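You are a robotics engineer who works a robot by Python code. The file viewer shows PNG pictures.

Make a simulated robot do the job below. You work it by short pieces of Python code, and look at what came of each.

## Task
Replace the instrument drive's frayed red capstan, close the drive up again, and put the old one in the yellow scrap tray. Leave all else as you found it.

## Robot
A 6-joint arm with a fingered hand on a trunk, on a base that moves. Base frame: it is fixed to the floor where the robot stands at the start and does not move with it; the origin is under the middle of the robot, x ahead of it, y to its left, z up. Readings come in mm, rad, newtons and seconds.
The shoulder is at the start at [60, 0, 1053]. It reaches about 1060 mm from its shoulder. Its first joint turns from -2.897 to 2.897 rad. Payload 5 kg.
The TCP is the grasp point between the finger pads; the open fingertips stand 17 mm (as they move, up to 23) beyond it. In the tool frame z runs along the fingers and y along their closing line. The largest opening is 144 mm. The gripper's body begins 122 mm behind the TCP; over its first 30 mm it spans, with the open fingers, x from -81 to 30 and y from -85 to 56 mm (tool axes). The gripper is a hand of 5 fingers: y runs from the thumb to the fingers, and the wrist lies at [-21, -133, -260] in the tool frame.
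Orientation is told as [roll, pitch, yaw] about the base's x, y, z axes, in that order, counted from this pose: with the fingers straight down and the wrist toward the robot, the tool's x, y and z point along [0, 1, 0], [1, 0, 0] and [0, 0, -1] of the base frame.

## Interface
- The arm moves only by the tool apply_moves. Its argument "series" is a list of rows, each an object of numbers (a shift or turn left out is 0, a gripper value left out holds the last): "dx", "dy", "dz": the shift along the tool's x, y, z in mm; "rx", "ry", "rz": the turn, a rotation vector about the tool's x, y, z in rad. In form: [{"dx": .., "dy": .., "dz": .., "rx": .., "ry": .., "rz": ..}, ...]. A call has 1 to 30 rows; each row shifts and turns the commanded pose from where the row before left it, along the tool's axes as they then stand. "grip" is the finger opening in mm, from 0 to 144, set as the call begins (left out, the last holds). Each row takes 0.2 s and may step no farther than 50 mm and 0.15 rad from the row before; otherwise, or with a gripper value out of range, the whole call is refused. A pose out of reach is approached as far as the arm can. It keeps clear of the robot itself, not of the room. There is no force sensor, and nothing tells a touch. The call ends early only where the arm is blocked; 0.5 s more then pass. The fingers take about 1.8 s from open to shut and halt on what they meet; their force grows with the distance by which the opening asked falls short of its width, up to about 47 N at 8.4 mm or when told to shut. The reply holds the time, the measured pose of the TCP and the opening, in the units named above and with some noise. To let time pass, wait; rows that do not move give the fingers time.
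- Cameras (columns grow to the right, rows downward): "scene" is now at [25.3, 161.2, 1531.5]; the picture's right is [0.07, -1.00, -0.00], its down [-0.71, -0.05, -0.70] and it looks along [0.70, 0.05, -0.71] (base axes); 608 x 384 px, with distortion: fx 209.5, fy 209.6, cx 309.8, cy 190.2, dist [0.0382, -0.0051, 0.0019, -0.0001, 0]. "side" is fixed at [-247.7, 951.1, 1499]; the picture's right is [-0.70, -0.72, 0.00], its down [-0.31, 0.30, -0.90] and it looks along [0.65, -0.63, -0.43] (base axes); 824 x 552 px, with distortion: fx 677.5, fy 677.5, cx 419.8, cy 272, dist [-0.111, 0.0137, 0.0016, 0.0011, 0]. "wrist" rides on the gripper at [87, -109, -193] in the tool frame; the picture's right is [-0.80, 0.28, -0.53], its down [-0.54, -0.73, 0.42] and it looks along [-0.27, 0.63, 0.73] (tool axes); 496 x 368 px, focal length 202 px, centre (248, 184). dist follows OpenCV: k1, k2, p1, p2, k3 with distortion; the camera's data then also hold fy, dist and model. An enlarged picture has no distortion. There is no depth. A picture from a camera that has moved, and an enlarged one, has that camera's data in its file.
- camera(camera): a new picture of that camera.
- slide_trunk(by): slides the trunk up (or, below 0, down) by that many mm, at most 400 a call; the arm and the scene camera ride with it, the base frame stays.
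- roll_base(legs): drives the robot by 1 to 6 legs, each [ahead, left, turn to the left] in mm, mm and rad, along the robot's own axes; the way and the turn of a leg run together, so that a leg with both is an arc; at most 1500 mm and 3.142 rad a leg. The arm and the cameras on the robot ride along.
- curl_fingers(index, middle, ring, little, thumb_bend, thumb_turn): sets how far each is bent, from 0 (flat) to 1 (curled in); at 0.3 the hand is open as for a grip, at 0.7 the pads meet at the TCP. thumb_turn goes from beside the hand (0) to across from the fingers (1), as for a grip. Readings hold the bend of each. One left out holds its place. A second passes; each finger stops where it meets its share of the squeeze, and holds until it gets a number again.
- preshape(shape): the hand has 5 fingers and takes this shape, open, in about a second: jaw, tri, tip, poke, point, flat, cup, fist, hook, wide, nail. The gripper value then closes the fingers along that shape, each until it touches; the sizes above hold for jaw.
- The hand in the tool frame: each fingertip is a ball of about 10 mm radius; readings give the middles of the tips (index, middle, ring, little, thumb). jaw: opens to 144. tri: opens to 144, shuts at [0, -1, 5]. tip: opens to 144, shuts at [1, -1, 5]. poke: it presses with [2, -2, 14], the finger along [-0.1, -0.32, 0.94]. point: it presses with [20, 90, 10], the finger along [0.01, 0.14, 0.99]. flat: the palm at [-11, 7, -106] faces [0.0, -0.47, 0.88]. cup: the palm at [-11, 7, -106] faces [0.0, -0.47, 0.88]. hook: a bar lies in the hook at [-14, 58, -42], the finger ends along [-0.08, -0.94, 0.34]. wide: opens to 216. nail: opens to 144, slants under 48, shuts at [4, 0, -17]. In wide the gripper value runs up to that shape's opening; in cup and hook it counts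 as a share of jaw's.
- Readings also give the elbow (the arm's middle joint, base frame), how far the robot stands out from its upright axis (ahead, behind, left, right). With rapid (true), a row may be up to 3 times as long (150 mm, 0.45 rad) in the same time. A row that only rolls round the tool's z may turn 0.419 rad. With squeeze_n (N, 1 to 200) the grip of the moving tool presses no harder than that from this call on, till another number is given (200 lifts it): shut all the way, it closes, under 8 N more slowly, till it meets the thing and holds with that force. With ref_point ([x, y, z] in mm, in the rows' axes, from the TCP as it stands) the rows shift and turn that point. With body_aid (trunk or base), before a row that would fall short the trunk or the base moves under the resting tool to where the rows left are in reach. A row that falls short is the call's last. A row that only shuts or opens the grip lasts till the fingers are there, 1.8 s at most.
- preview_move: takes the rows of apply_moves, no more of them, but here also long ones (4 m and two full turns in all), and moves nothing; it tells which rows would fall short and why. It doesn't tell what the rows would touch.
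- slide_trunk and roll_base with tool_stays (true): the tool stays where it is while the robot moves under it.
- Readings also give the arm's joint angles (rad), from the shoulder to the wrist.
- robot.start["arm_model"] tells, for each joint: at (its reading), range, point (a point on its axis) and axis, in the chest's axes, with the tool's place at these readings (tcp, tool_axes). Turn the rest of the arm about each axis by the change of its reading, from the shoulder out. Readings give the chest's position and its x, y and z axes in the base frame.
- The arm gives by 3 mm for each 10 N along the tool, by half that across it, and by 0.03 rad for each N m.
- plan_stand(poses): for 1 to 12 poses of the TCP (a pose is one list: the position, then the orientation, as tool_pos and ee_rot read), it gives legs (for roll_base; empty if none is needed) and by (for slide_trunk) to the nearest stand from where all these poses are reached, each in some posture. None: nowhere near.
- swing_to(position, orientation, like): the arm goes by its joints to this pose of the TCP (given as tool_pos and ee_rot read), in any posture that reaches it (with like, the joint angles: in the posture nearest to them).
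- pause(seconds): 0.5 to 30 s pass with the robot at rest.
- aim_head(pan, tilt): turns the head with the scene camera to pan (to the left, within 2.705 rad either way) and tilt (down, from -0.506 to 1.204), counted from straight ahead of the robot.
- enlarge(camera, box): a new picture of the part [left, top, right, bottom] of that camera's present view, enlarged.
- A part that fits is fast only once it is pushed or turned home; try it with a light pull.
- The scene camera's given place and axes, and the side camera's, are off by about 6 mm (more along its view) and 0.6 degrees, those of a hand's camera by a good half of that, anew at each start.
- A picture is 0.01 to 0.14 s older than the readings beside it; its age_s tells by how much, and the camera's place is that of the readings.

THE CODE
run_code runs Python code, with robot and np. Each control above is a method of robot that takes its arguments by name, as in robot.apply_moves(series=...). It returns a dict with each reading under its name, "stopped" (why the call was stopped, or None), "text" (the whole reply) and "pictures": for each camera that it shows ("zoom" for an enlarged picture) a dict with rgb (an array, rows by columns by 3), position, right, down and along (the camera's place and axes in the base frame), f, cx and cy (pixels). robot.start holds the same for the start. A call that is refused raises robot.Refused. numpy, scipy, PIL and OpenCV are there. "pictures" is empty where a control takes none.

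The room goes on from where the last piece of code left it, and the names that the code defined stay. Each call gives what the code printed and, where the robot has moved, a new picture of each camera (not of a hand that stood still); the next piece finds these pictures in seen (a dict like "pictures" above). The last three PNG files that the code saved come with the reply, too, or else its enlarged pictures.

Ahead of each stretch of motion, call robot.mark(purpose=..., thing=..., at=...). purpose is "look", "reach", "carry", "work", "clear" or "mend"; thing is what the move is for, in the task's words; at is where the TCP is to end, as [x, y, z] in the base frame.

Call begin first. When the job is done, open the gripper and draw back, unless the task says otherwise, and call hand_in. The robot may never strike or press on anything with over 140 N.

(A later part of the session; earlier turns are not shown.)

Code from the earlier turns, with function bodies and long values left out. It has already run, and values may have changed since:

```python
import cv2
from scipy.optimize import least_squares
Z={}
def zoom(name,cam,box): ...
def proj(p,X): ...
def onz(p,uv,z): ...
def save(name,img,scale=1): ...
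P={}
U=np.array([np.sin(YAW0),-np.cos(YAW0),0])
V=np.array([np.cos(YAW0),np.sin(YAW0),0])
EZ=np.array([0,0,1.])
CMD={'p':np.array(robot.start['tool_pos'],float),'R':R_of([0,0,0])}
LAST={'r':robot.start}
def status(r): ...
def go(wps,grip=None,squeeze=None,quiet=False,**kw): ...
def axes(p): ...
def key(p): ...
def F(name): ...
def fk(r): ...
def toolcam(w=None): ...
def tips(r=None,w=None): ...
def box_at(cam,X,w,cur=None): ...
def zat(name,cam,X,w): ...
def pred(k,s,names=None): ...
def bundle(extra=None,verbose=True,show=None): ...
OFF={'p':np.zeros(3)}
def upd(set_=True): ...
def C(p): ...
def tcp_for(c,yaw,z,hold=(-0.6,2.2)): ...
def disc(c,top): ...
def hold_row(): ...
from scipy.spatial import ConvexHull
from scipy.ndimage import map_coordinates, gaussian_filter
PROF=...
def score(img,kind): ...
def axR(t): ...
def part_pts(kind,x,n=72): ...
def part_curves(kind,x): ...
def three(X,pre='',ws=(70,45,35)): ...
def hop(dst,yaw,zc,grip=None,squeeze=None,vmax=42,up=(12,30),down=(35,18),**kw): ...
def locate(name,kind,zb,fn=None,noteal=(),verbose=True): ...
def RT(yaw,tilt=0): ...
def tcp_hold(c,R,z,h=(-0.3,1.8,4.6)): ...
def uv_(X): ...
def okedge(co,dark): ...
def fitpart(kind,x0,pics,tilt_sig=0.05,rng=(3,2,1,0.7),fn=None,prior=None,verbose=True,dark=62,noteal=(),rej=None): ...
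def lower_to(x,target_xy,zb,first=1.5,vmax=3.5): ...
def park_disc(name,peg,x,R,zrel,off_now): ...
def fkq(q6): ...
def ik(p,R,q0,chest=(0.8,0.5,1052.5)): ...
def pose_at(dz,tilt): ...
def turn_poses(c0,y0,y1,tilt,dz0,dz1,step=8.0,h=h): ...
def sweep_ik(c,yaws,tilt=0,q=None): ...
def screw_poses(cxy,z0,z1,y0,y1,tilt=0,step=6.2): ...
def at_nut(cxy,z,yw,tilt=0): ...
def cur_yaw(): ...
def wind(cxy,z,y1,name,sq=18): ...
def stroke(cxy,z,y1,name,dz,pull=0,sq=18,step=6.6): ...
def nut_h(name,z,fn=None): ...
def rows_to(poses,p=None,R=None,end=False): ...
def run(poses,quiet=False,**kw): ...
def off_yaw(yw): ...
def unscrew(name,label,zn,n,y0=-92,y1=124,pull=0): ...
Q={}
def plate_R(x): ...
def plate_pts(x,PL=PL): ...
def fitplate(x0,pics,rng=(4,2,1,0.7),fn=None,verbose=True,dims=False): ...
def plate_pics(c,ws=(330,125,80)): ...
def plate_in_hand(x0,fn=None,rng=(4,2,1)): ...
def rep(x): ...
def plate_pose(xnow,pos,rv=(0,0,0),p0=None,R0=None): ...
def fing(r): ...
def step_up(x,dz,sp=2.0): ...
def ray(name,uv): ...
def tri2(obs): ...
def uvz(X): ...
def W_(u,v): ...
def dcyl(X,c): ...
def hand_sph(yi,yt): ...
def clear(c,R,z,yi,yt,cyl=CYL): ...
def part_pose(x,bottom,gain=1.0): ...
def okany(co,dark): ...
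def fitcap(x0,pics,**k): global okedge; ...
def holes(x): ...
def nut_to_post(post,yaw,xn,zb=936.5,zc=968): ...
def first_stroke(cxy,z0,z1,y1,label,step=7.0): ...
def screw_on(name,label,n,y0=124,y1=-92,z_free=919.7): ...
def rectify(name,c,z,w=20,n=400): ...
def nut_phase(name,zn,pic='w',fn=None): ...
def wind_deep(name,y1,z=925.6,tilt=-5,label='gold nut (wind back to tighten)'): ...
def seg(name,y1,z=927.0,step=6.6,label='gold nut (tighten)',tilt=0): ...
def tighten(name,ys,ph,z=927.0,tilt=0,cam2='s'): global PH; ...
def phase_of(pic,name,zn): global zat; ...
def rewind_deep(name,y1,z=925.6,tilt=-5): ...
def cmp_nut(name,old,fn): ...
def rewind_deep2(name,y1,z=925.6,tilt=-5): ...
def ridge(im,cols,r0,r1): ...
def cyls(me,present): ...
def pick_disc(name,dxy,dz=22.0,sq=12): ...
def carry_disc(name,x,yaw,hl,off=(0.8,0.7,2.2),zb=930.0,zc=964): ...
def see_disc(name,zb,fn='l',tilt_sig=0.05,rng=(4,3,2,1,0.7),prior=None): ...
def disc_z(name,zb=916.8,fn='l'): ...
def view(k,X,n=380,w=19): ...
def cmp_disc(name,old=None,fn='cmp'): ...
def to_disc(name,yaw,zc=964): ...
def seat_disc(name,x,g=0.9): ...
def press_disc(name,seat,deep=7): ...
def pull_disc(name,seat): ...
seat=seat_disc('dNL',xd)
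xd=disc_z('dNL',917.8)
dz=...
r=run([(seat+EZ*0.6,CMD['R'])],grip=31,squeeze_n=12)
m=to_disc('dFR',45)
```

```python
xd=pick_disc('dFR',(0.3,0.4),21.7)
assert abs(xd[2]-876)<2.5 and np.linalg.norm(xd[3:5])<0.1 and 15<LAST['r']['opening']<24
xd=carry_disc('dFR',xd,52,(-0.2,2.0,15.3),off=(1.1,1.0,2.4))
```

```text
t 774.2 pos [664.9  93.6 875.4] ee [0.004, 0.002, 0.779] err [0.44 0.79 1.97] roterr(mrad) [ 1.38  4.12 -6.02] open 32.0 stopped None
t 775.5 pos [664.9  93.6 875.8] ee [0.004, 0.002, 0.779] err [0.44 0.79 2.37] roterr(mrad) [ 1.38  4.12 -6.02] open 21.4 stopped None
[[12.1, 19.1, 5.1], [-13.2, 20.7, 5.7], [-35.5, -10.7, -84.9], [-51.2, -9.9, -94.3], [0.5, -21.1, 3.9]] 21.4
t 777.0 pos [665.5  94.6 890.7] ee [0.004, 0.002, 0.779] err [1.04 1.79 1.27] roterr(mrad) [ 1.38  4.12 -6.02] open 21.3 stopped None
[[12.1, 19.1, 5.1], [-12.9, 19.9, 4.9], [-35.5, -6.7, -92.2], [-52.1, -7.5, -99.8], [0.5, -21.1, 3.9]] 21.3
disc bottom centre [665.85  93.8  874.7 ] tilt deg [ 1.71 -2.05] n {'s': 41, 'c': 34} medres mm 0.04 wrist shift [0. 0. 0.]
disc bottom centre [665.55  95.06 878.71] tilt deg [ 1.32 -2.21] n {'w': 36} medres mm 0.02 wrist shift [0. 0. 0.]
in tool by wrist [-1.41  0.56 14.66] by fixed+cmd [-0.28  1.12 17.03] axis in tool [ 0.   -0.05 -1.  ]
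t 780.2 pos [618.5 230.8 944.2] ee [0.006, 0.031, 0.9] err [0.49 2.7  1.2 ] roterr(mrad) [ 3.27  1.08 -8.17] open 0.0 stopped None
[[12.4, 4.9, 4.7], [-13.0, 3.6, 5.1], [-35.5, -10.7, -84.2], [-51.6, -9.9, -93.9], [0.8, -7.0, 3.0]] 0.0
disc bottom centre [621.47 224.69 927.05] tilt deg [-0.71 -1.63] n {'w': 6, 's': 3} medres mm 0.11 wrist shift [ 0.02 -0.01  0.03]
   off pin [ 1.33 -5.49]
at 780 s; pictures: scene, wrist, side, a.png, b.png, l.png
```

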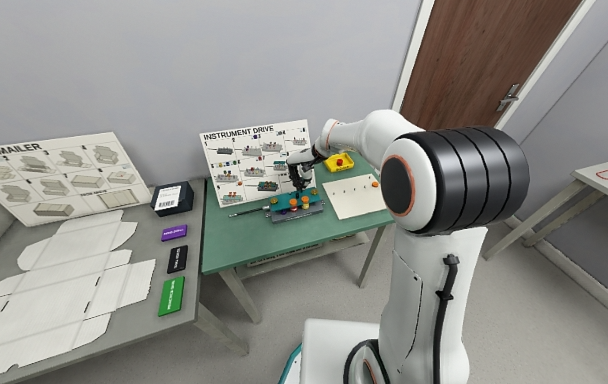

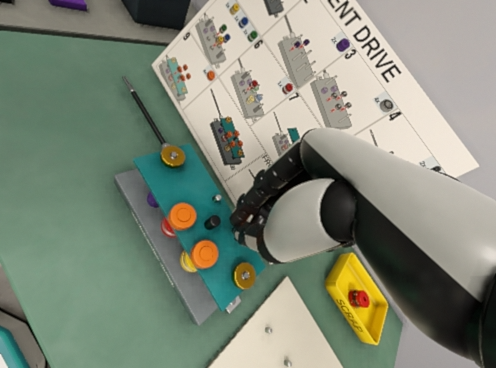

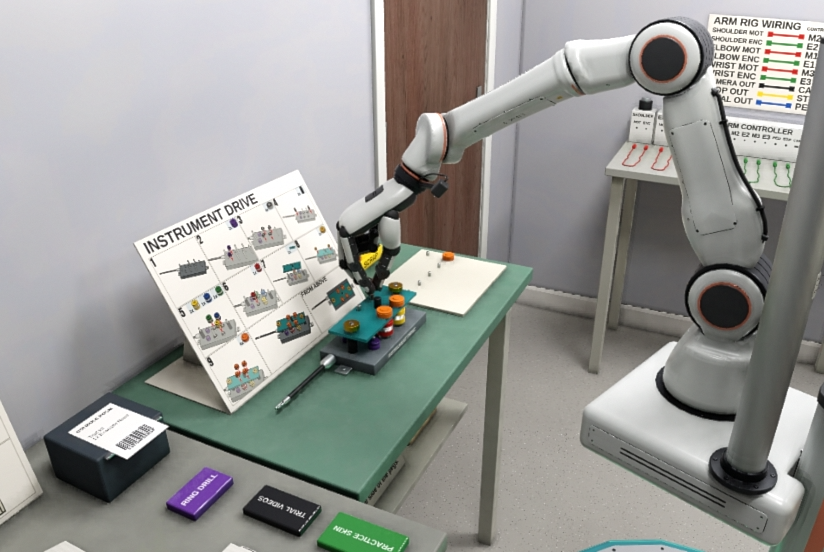

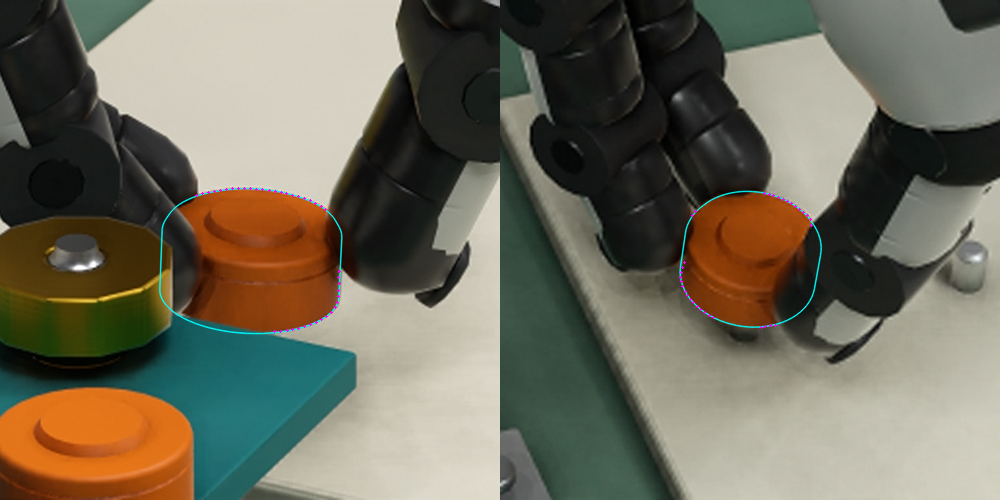

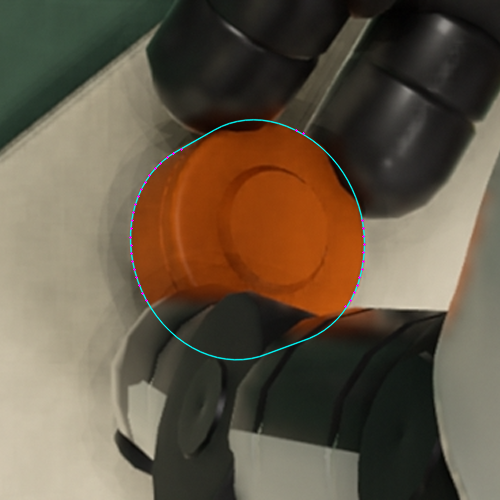

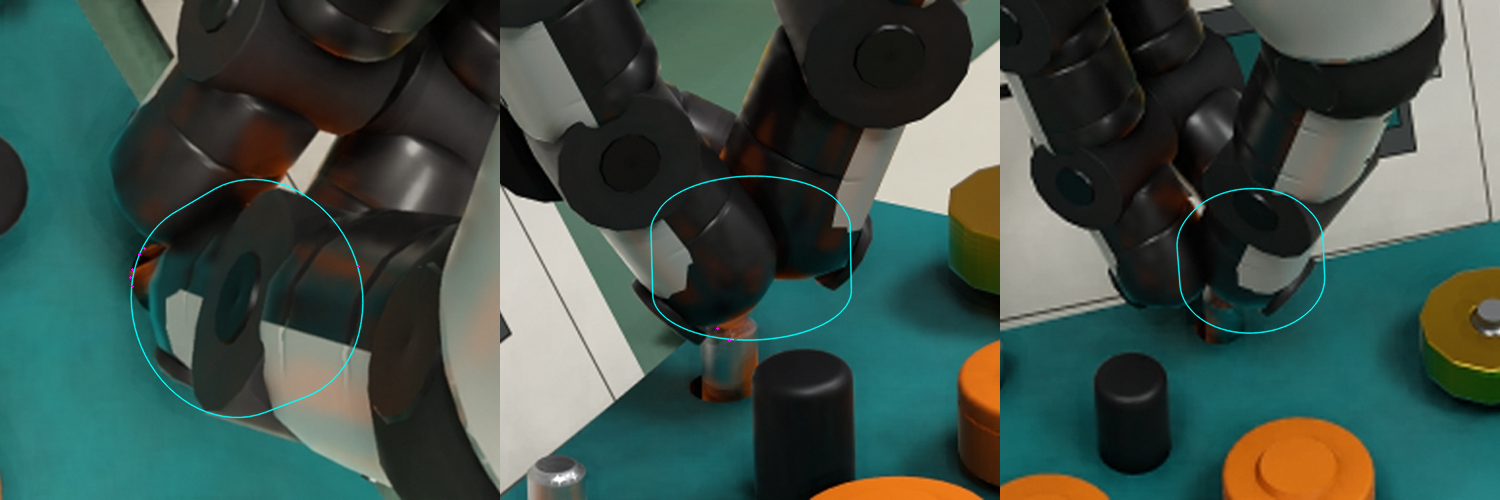

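```python
zat('a','scene',np.array([660,130,860.]),190); zat('b','side',np.array([660,150,870.]),200)
r=robot.camera(camera='wrist'); 
save('a',Z['a']['rgb'],2.2); save('b',Z['b']['rgb'],1.6); save('c',r['pictures']['wrist']['rgb'],2.6)
```

```text
at 780 s; pictures: a.png, b.png, c.png
```

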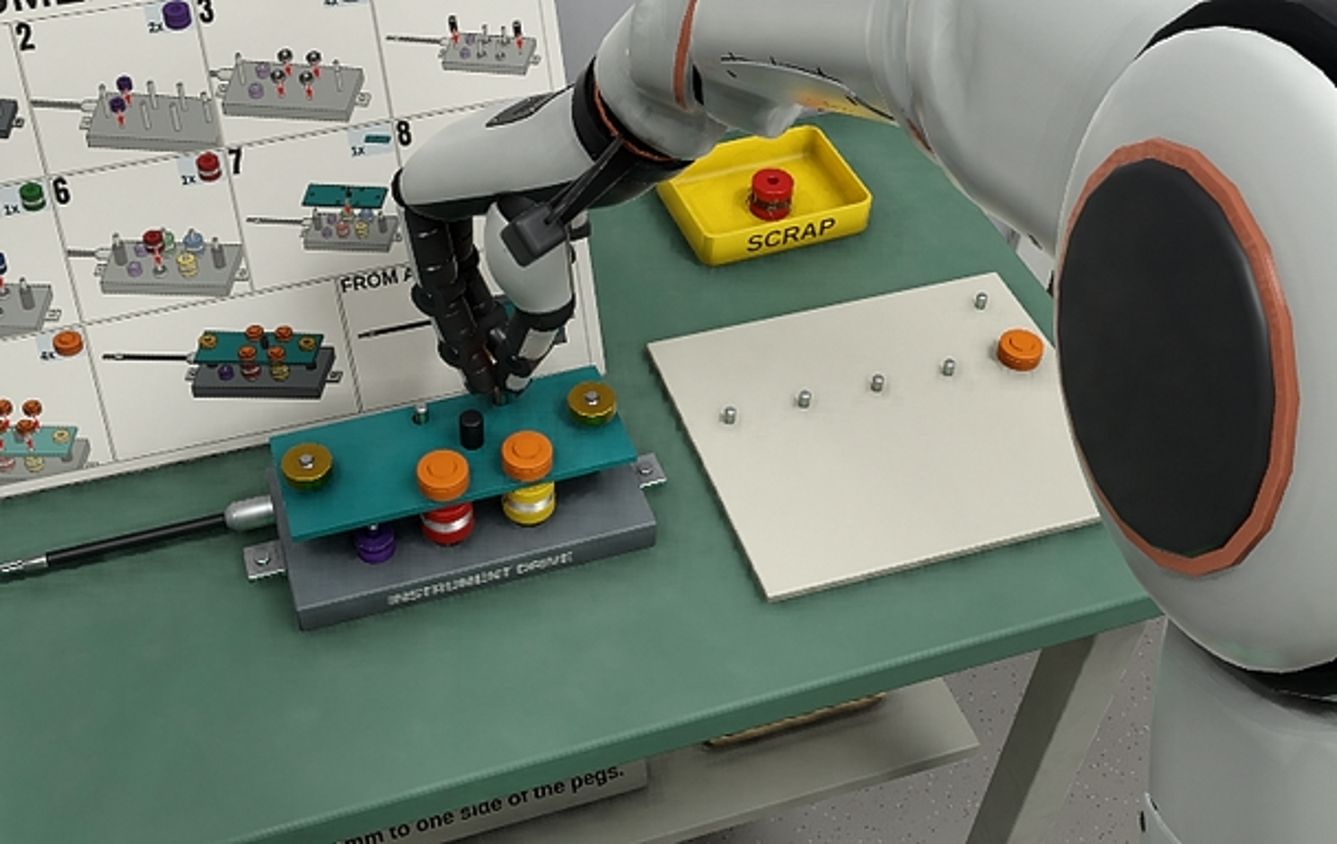

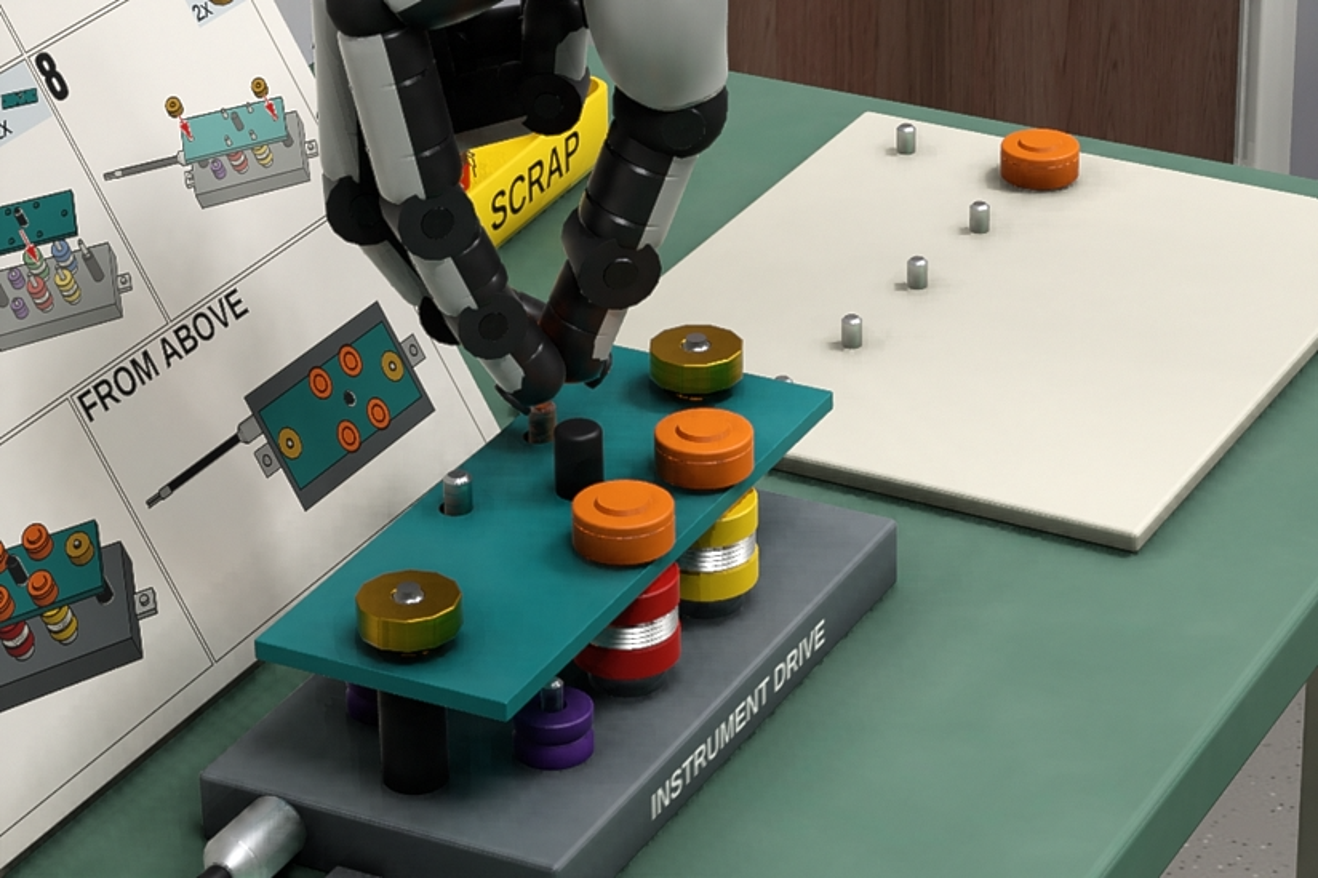

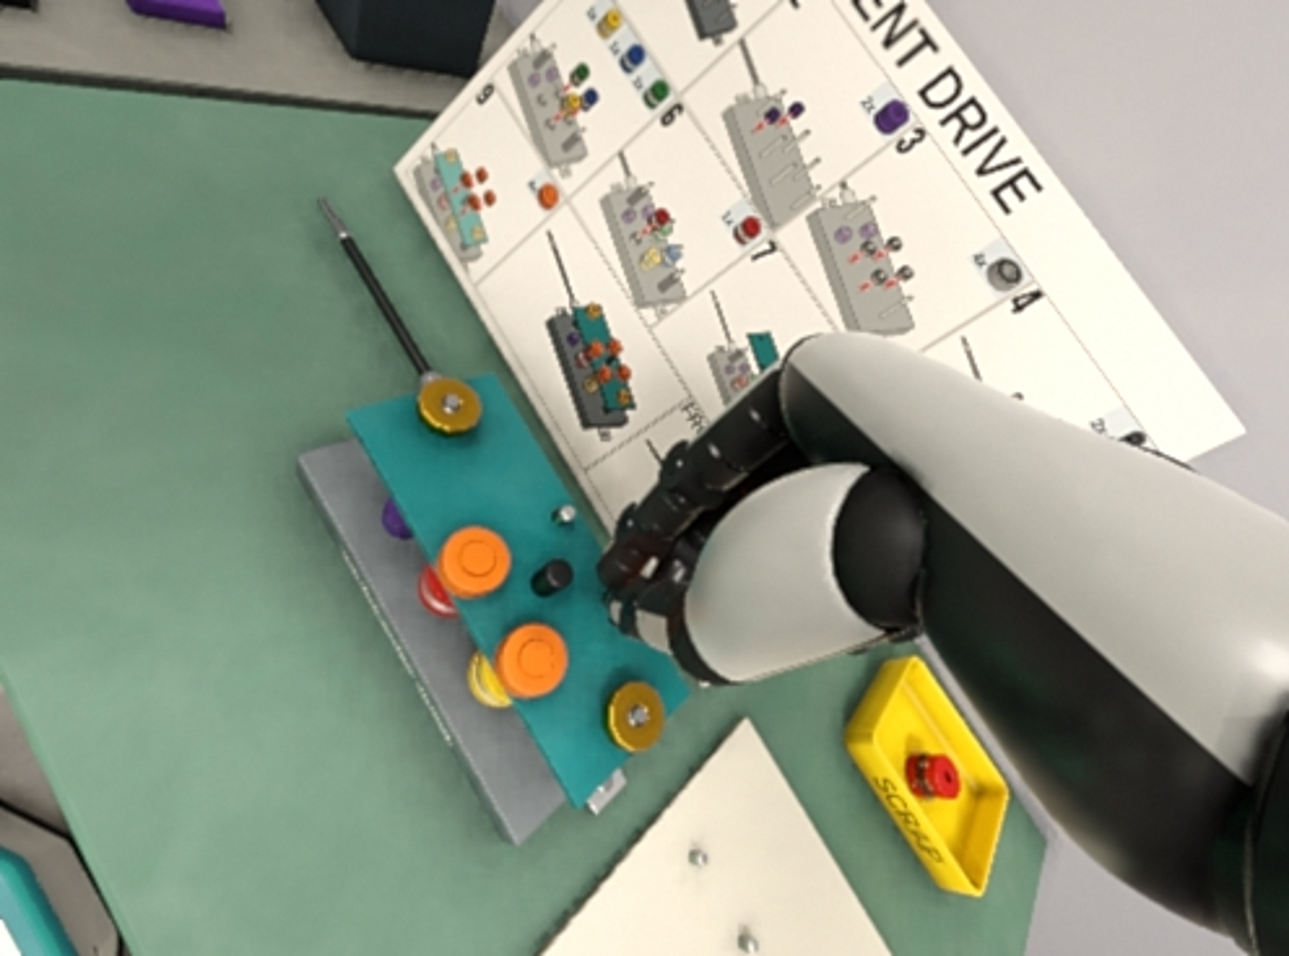

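```python
zoom('a','scene',[180,190,440,384]); zoom('b','side',[130,300,400,480]); zoom('c','side',[330,290,720,552])
save('a',Z['a']['rgb'],1.8); save('b',Z['b']['rgb'],1.4); save('c',Z['c']['rgb'],1.4)
```

```text
at 780 s; pictures: a.png, b.png, c.png
```

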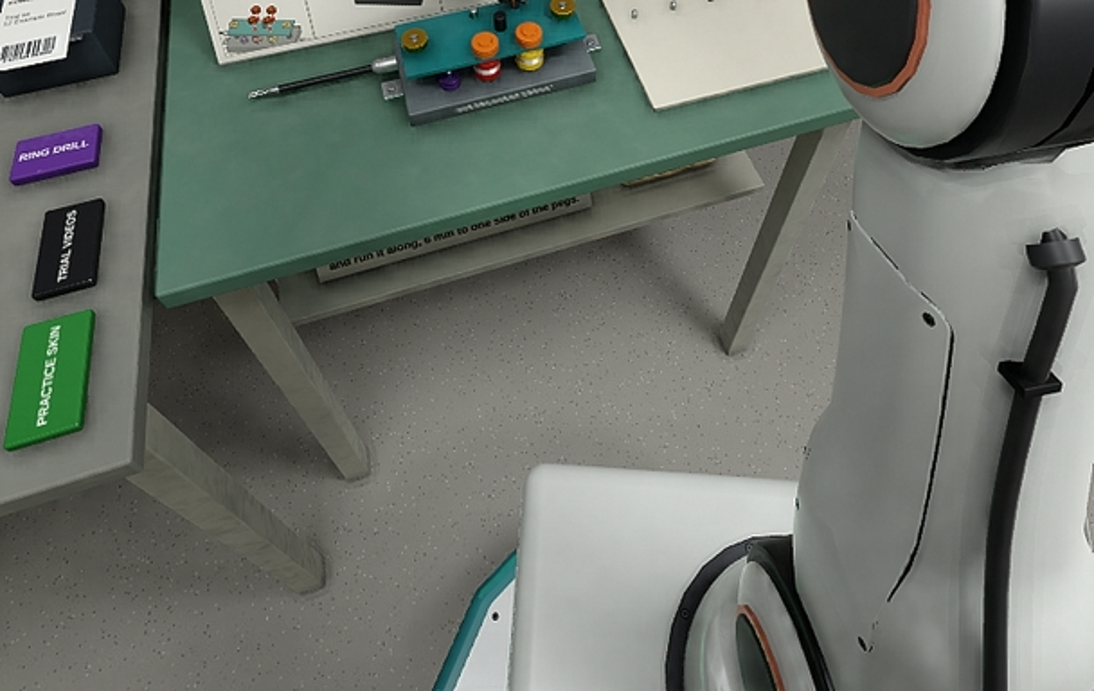

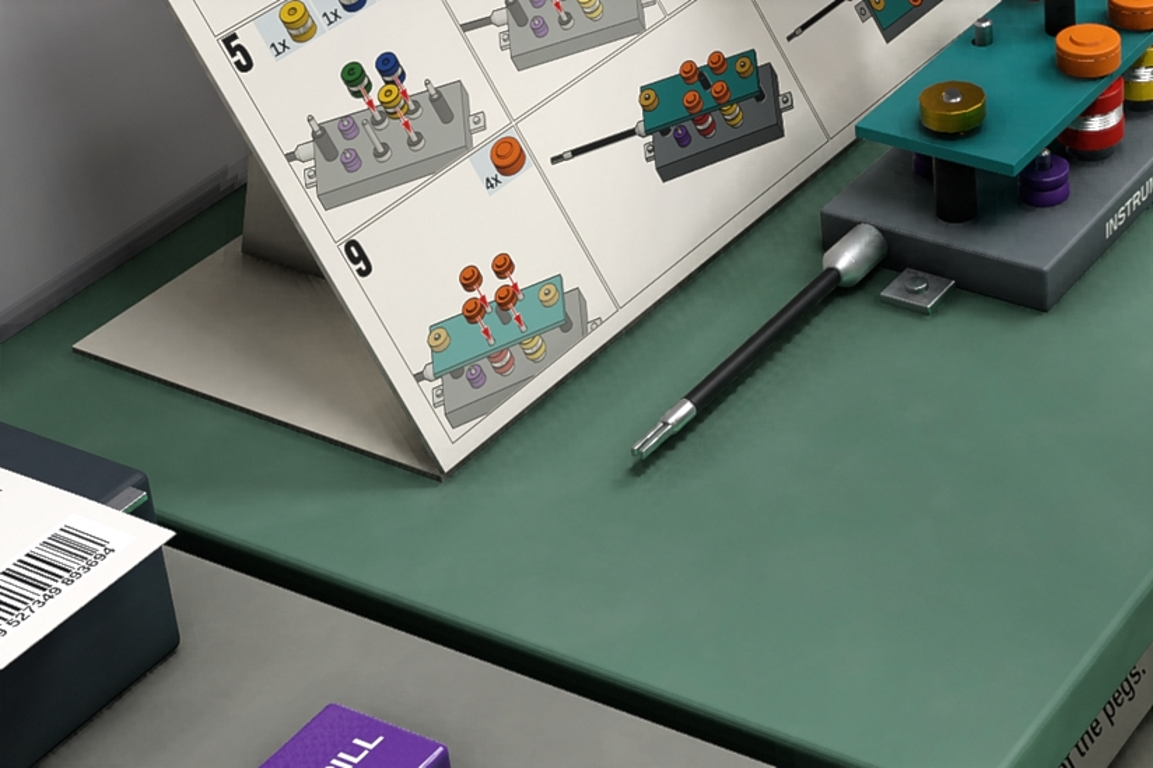

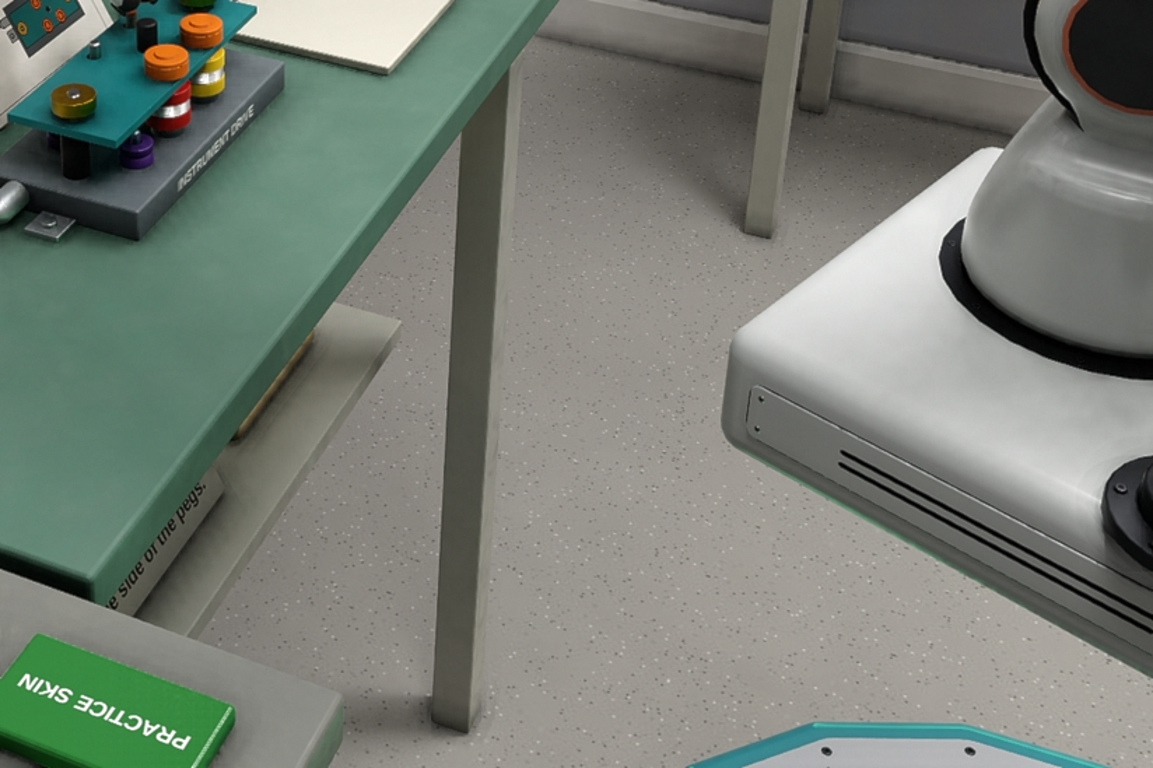

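```python
dst=np.r_[W_(100,5),975]
robot.mark(purpose='mend',thing='orange disc (find it)',at=[float(a) for a in dst])
r=go([(CMD['p']+EZ*28,CMD['R']),(dst,RT(-68))],blend=[(14,40)],vmax=44,acc=12,grip=34)
zat('a','wrist',np.r_[W_(50,70),860],170); save('a',Z['a']['rgb'],2.4)
```

```text
t 784.6 pos [627.2 153.  976. ] ee [-0.004, -0.002, -1.192] err [0.03 1.34 1.  ] roterr(mrad) [-3.69  3.2  -4.81] open 35.1 stopped None
at 785 s; pictures: scene, wrist, side, a.png
```

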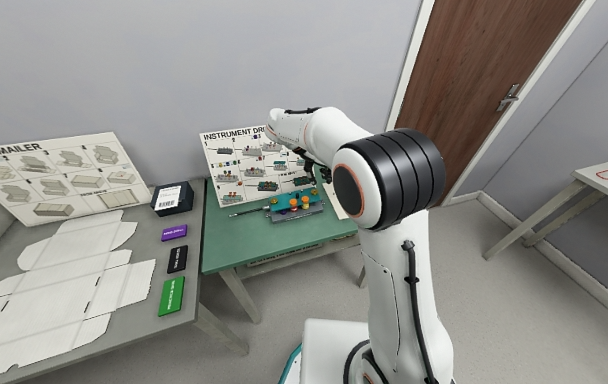

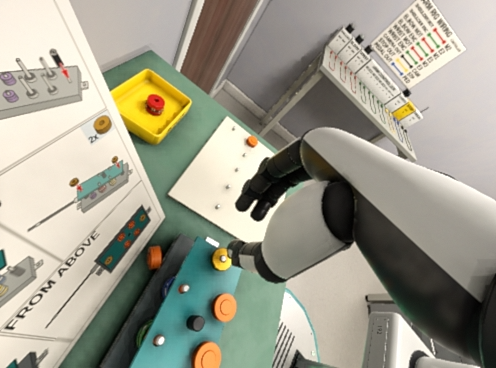

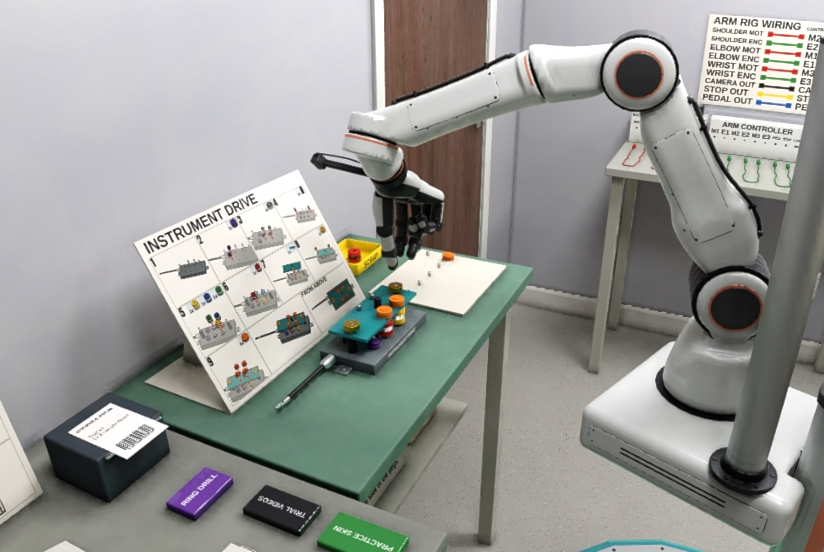

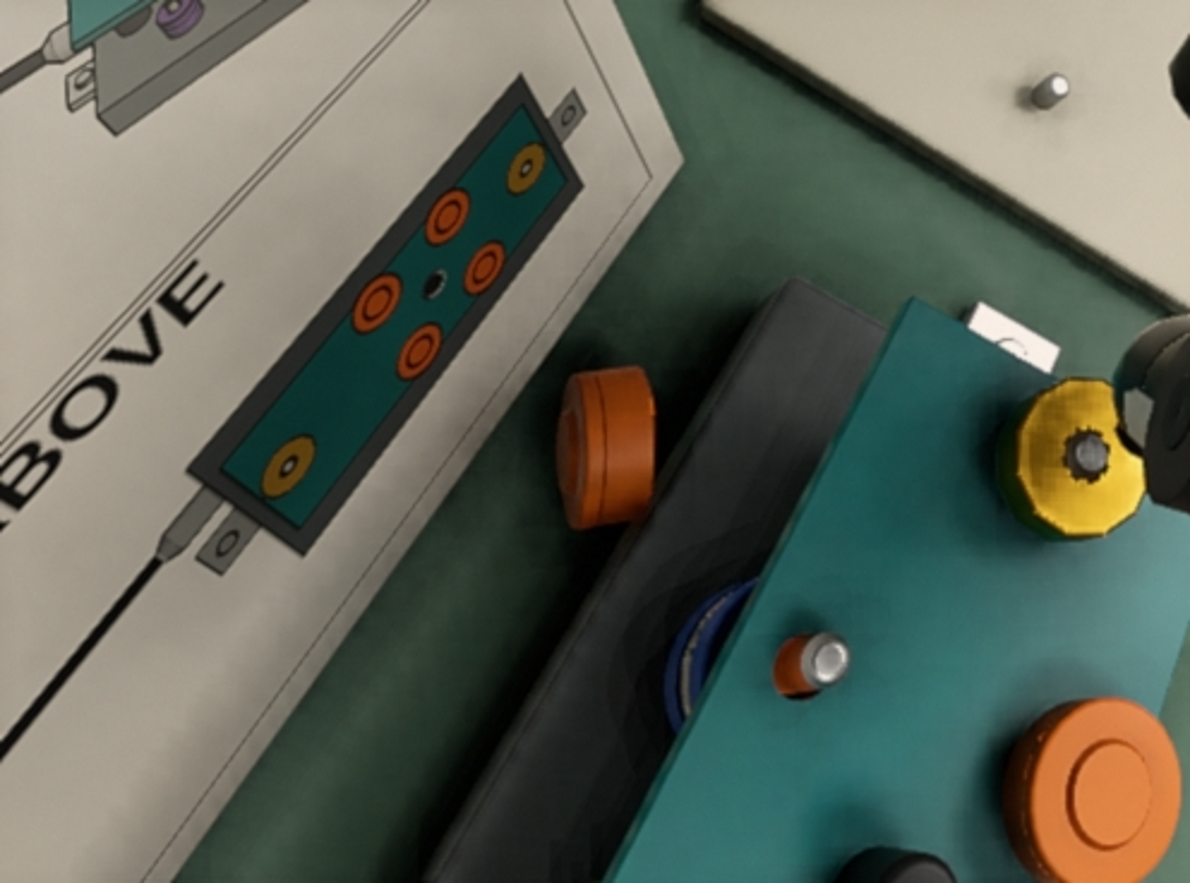

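```python
import inspect
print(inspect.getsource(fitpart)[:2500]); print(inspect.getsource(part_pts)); print(PROF); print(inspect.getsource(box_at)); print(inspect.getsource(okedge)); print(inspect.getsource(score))
X=np.r_[W_(58,68),868]
w=robot.camera(camera='wrist')['pictures']['wrist']; save('w',w['rgb'],2)
zat('a','wrist',X,45); save('a',Z['a']['rgb'],1.5)
zat('s','side',X,130); save('s',Z['s']['rgb'],1.2)
print(Z['a']['rgb'].shape, Z['a']['position'], uvz(Z['a']['position']))
```

```text
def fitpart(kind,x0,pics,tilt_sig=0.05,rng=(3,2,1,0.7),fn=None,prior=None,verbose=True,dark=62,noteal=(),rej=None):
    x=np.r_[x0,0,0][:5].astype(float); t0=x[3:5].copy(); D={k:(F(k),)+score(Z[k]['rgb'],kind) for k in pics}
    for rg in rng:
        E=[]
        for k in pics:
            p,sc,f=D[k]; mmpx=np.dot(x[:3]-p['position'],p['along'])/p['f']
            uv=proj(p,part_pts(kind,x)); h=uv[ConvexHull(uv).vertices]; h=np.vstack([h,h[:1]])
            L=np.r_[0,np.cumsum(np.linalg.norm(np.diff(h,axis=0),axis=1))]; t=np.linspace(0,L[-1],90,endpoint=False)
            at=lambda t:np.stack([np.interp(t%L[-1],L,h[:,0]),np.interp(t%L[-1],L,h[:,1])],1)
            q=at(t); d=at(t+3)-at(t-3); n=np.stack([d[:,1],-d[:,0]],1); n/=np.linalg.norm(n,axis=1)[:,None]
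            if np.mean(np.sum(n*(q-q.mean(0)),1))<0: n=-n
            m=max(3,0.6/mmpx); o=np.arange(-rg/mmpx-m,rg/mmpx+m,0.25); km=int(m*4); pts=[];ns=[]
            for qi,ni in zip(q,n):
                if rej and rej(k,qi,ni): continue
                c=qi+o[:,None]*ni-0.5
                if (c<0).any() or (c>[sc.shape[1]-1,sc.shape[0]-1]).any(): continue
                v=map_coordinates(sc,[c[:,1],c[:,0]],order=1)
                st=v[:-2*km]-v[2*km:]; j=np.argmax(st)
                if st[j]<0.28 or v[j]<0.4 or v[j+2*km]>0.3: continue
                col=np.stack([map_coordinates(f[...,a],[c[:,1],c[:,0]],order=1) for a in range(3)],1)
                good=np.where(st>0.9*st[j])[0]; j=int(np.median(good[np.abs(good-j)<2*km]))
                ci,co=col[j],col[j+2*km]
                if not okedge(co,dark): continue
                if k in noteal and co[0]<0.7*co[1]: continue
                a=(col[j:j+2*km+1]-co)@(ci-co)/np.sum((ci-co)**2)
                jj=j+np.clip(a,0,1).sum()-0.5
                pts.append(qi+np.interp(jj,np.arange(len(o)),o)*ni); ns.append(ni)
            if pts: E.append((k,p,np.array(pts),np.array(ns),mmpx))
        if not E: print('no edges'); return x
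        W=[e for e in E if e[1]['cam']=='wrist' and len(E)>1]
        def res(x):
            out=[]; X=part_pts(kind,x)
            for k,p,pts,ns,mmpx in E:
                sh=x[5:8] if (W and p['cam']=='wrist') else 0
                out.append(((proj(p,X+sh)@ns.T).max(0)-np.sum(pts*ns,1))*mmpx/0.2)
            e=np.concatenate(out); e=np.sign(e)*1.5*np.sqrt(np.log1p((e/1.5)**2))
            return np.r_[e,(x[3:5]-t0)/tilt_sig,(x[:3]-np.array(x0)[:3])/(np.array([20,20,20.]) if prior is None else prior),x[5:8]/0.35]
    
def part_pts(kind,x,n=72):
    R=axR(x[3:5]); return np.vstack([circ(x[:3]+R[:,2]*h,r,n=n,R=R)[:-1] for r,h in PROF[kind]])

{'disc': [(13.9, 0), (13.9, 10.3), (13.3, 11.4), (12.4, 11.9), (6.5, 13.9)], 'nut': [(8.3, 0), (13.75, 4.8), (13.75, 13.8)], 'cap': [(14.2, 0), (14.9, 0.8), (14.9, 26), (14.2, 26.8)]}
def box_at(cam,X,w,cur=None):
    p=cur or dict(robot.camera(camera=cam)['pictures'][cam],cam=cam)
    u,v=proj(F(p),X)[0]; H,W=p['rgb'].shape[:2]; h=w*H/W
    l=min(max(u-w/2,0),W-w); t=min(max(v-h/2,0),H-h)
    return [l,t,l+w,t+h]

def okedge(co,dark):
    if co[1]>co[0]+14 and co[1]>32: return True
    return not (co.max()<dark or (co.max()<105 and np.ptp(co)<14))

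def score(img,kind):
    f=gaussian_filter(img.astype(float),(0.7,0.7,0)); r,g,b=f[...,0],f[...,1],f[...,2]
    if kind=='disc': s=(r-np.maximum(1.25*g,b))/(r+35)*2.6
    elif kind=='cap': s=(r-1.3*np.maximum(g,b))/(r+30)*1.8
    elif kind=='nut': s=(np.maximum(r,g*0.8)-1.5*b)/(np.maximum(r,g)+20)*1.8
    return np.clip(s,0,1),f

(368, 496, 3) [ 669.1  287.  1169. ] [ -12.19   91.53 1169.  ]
at 785 s; pictures: w.png, a.png, s.png
```

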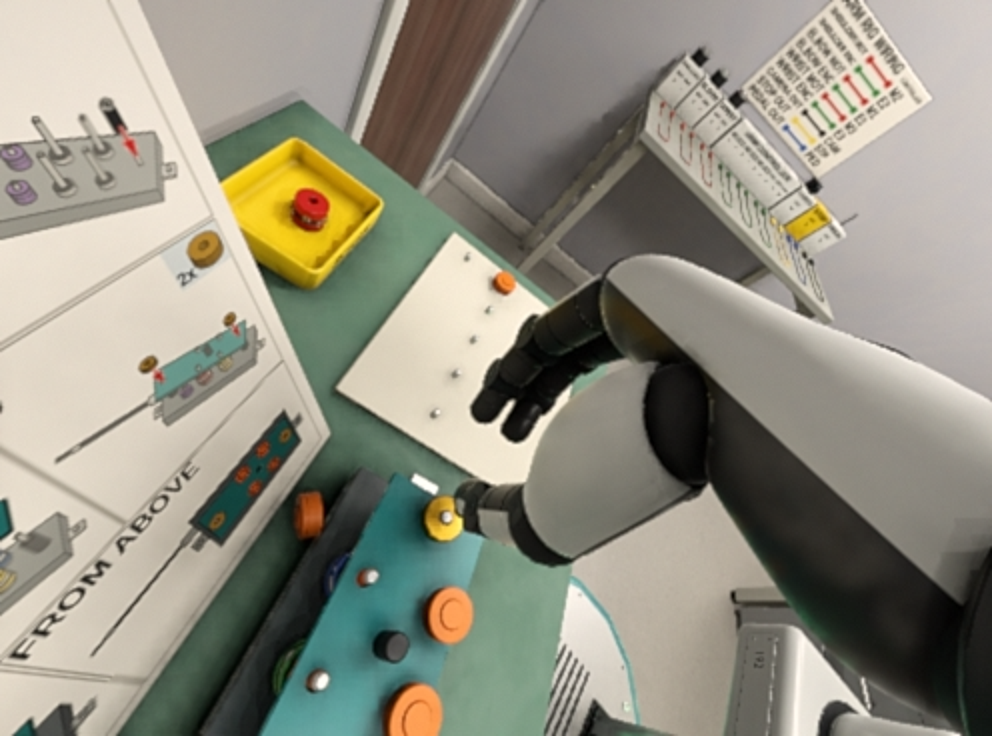

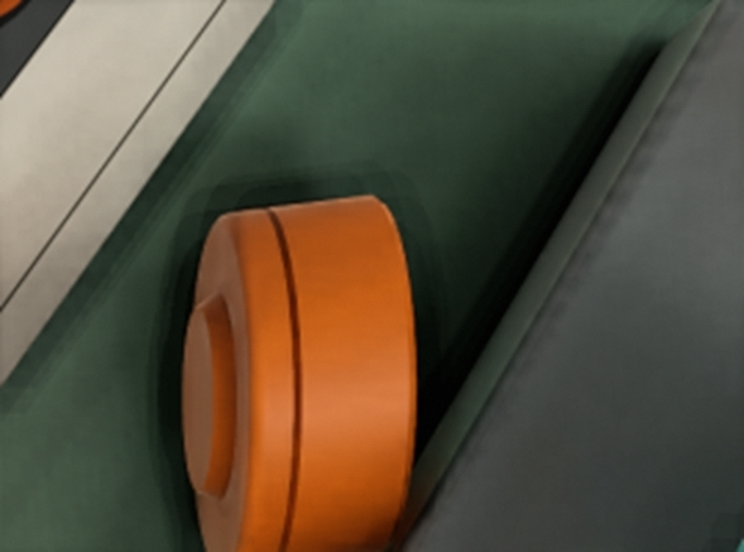

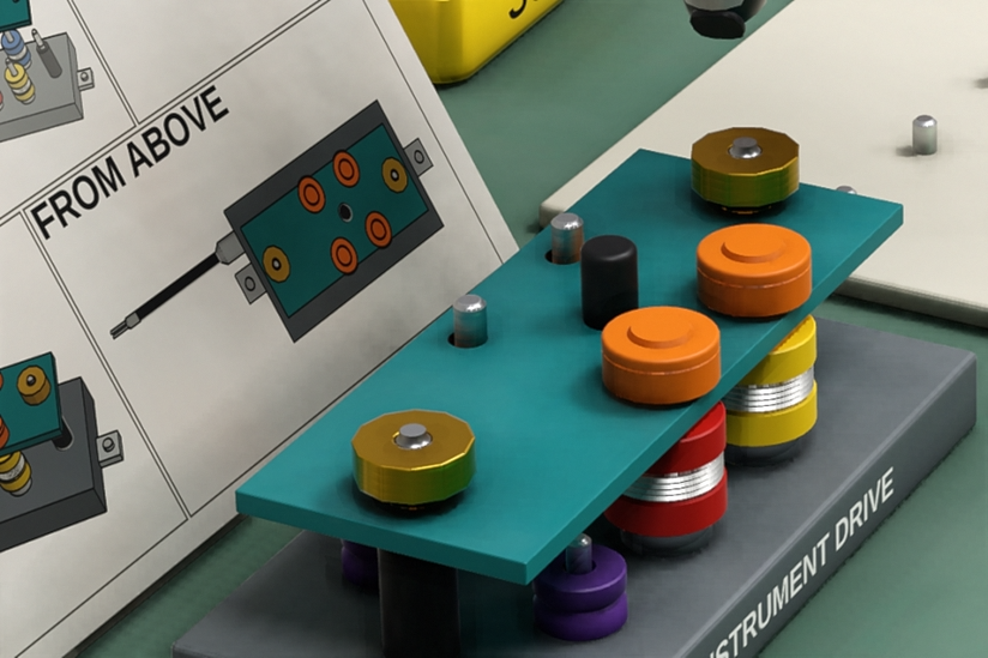

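```python
p=F(dict(w,cam='wrist'))
c=onz(p,(310/2,514/2),868); print(uvz(c))
zat('a','wrist',c,50); save('a',Z['a']['rgb'],1.5)
def tilt_of(ax):
    rv=np.cross(EZ,ax); s=np.linalg.norm(rv); return rv[:2]/s*np.arctan2(s,ax[2])
ax=-0.5*U+0.85*V; ax/=np.linalg.norm(ax)
x=np.r_[c-ax*6,tilt_of(ax)]
for rg in [(8,6,4,3),(3,2,1,0.7)]:
    x=fitpart('disc',x,['a'],tilt_sig=0.5,rng=rg,fn='b',prior=np.array([20,20,20]),dark=5)
    a=axR(x[3:5])[:,2]; print('bottom',uvz(x[:3]),'axis uvz',a@U,a@V,a[2])
```

```text
[ 47.78  69.07 868.  ]
disc bottom centre [664.69 214.17 857.98] tilt deg [-79.41  56.09] n {'a': 7} medres mm 0.05 wrist shift [0. 0. 0.]
bottom [ 54.51  61.95 857.98] axis uvz -0.5593152236312027 0.8193580699949758 -0.1257729452167109
disc bottom centre [665.56 216.89 866.24] tilt deg [-76.03  50.06] n {'a': 7} medres mm 0.1 wrist shift [0. 0. 0.]
bottom [ 52.26  63.72 866.24] axis uvz -0.5903518151559193 0.8069457255414643 -0.017981389614578513
at 785 s; pictures: a.png, b.png
```

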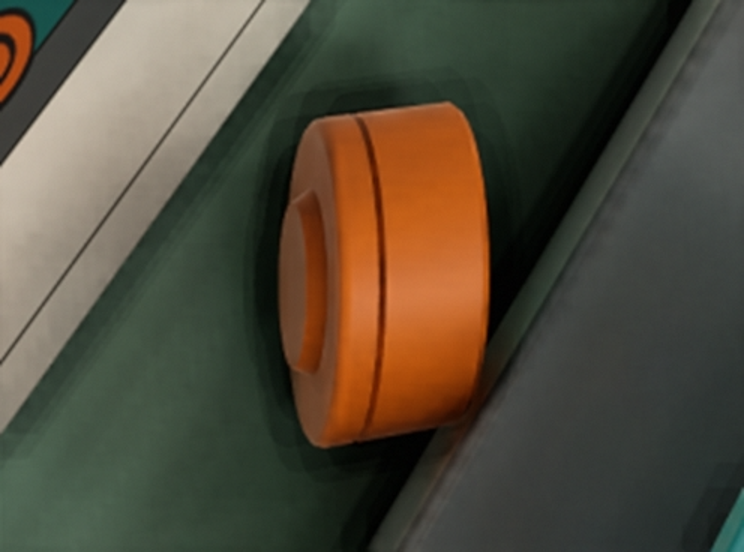

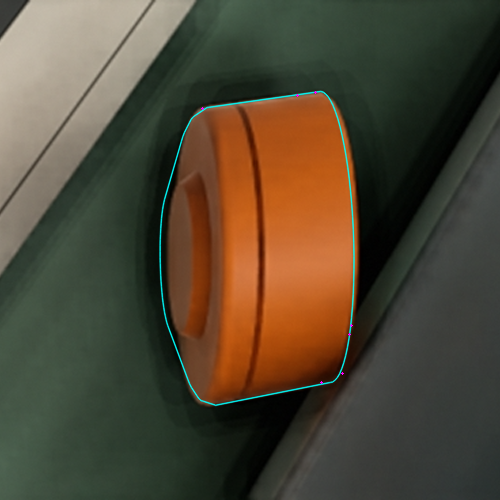

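```python
def outline(name,X):
    p=F(name); f=gaussian_filter(p['rgb'].astype(float),(0.8,0.8,0)); m=((f[...,0]>1.45*f[...,1])&(f[...,0]>38)).astype(np.uint8)
    n,lab=cv2.connectedComponents(m); uv=proj(p,X)[0]; l=lab[int(uv[1]),int(uv[0])]
    cs,_=cv2.findContours((lab==l).astype(np.uint8),cv2.RETR_EXTERNAL,cv2.CHAIN_APPROX_NONE); cs=max(cs,key=len)[:,0]+0.5
    return cs[::3]
def fit_any(names,x0,zfix=None,flat=False,fn='b'):
    a0=axR(x0[3:5])[:,2]; CS={k:outline(k,x0[:3]+a0*6) for k in names}; PP={k:F(k) for k in names}
    def res(x):
        out=[]; X=part_pts('disc',x); a=axR(x[3:5])[:,2]
        for k in names:
            uv=proj(PP[k],X); H=ConvexHull(uv); e=(CS[k]@H.equations[:,:2].T+H.equations[:,2]).max(1)+0.5
            e=e*np.dot(x[:3]-PP[k]['position'],PP[k]['along'])/PP[k]['f']/0.2
            out.append(np.sign(e)*1.5*np.sqrt(np.log1p((e/1.5)**2)))
        ex=[]
        if zfix is not None: ex.append((x[2]-zfix)/0.1)
        if flat: ex.append(a[2]/0.002)
        return np.r_[np.concatenate(out),ex]
    so=least_squares(res,x0,x_scale=[1,1,1,.05,.05]); x=so.x; a=axR(x[3:5])[:,2]
    print('bottom uvz',uvz(x[:3]),'centre',uvz(x[:3]+6*a),'axis uvz',np.array([a@U,a@V,a[2]]),'med',np.median(np.abs(so.fun))*0.2)
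    if fn:
        uv=proj(PP[names[0]],part_pts('disc',x)); im=PP[names[0]]['rgb'].copy()
        cv2.polylines(im,[np.round((uv[ConvexHull(uv).vertices]-0.5)*16).astype(np.int32)],True,(0,255,255),1,cv2.LINE_AA,4); save(fn,im,1.5)
    return x
xf=fit_any(['a'],x,flat=True)
xf2=fit_any(['a'],x,zfix=867.9,flat=True)
zat('g','wrist',c,150); save('g',Z['g']['rgb'],2)
print(toolcam(Z['g'])[0]-CMD['p'])
```

```text
bottom uvz [ 52.67  63.12 864.72] centre [ 49.18  68.   864.7 ] axis uvz [-0.58  0.81 -0.  ] med 0.09497752633728647
bottom uvz [ 52.02  63.38 867.78] centre [ 48.54  68.27 867.74] axis uvz [-0.58  0.81 -0.01] med 0.14949184517112837
[1.38 1.26 1.45]
at 785 s; pictures: b.png, g.png
```

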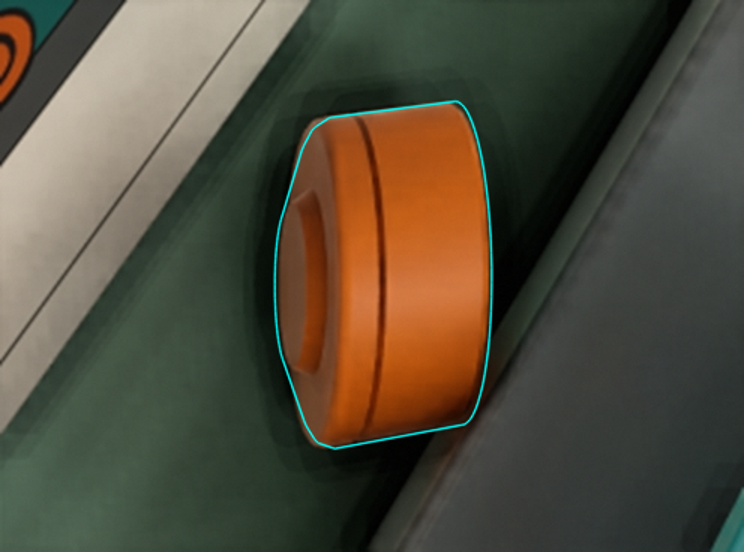

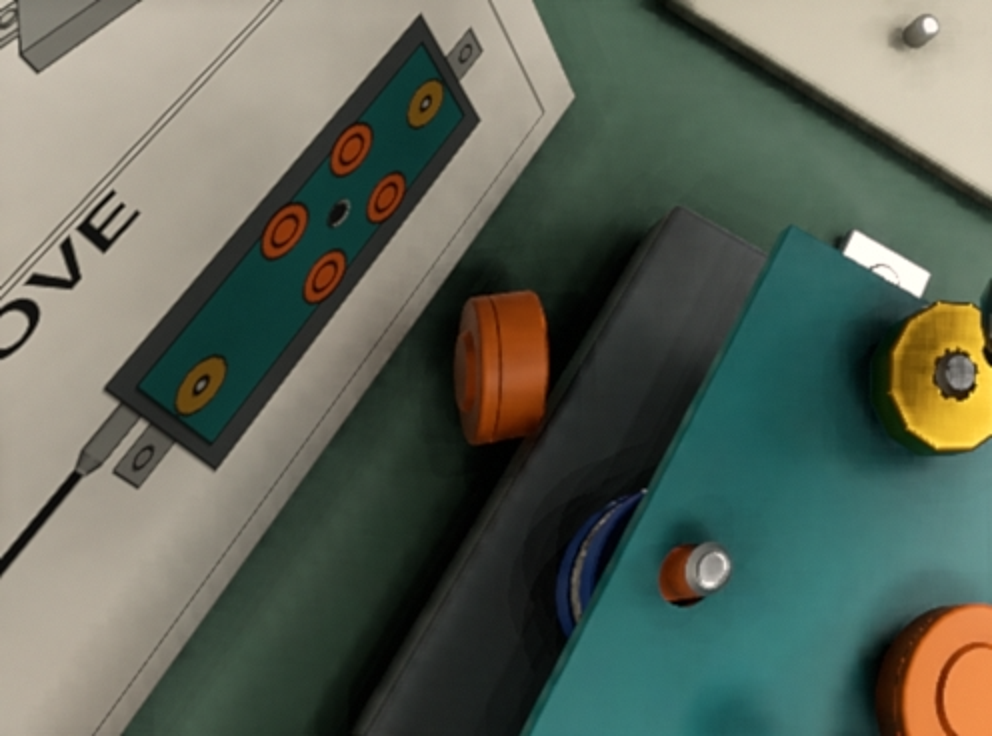

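```python
for nm,uv,z in [('base corner',(678,207),871.8),('base edge',(366,736),871.8),('base edge mid',(545,425),871.8),('board corner',(574,97),854),('board corner',(574,97),858),('board edge',(127,736),854),('board right edge',(522,0),870),('plate',(790,226),914.3),('plate',(528,736),914.3),('pinFR',(713,566),925),('mat',(668,0),858),('mat edge',(992,195),858),('lug',(852,231),857),('lug',(930,275),857)]:
    print(nm,uvz(onz('g',np.array(uv)/2,z)))
print(uvz(Q['pinFR']),uvz(Q['pinFL']))
print({k:np.round(uvz(v),1) for k,v in P.items()})
sd=robot.camera(camera='side')['pictures']['side']; save('sd',sd['rgb'],1.5)
sc=robot.camera(camera='scene')['pictures']['scene']; zat('c','scene',np.r_[W_(50,80),900],160); save('c',Z['c']['rgb'],2)
```

```text
base corner [ 92.02  54.54 871.8 ]
base edge [-12.75  54.8  871.8 ]
base edge mid [ 41.92  55.41 871.8 ]
board corner [108.64  85.96 854.  ]
board corner [107.08  86.06 858.  ]
board edge [-24.88  87.27 854.  ]
board right edge [115.56 107.55 870.  ]
plate [ 84.5   39.14 914.3 ]
plate [ -5.42  38.71 914.3 ]
pinFR [ 24.48  26.48 925.  ]
mat [139.87  80.59 858.  ]
mat edge [140.63 -17.37 858.  ]
lug [113.28  12.59 857.  ]
lug [113.64 -10.66 857.  ]
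[ 23.94  25.8  924.97] [-24.03  25.94 925.14]
{'boltL': array([-128.5,    0.3,  859. ]), 'boltR': array([105.4,  -0.5, 859. ]), 'bsNL': array([-115.3,  -53.8,  871.7]), 'bsNR': array([ 93. , -53.8, 871.8]), 'cap': array([268.4,  19.6, 884.6]), 'dFL': array([-23.7,  25.7, 930.1]), 'dFR': array([ 24.3,  25.8, 930.1]), 'dNL': array([-23.7, -26.1, 930.2]), 'dNR': array([ 24.3, -26. , 930.3]), 'knob': array([  0.5,   0.2, 934.3]), 'matFL': array([142.1, 102.1, 857.9]), 'matFR': array([396.9,  99.2, 857.9]), 'matNL': array([ 139.3, -112.4,  857.9]), 'matNR': array([ 394.3, -115.2,  857.9]), 'nutL': array([-93.9,   0. , 931.2]), 'nutR': array([ 70.3,  -0.1, 931.1]), 'p1': array([168. ,  20.9, 868.6]), 'p2': array([218. ,  20.3, 868.6]), 'p4': array([318. ,  19. , 868.6]), 'p5': array([367.9,  18.3, 868.6]), 'p6': array([368.6,  70.2, 868.6]), 'plFL': array([-109.3,   37.8,  914.3]), 'plFR': array([ 86.1,  37.8, 914.3]), 'plNL': array([-109.1,  -37.7,  914.2]), 'plNR': array([ 86.3, -37.5, 914.2]), 'i1': array([ 146.1,  -60. , 1035.7]), 'm1': array([ 170.3,  -55.9, 1036.9]), 't1': array([ 170.7, -122.4, 1037.2]), 'i2': array([  1.2,  48.5, 953.7]), 'm2': array([ 22.9,  60. , 955. ]), 't2': array([ 44.1,  -3. , 955.7])}
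at 785 s; pictures: sd.png, c.png
```

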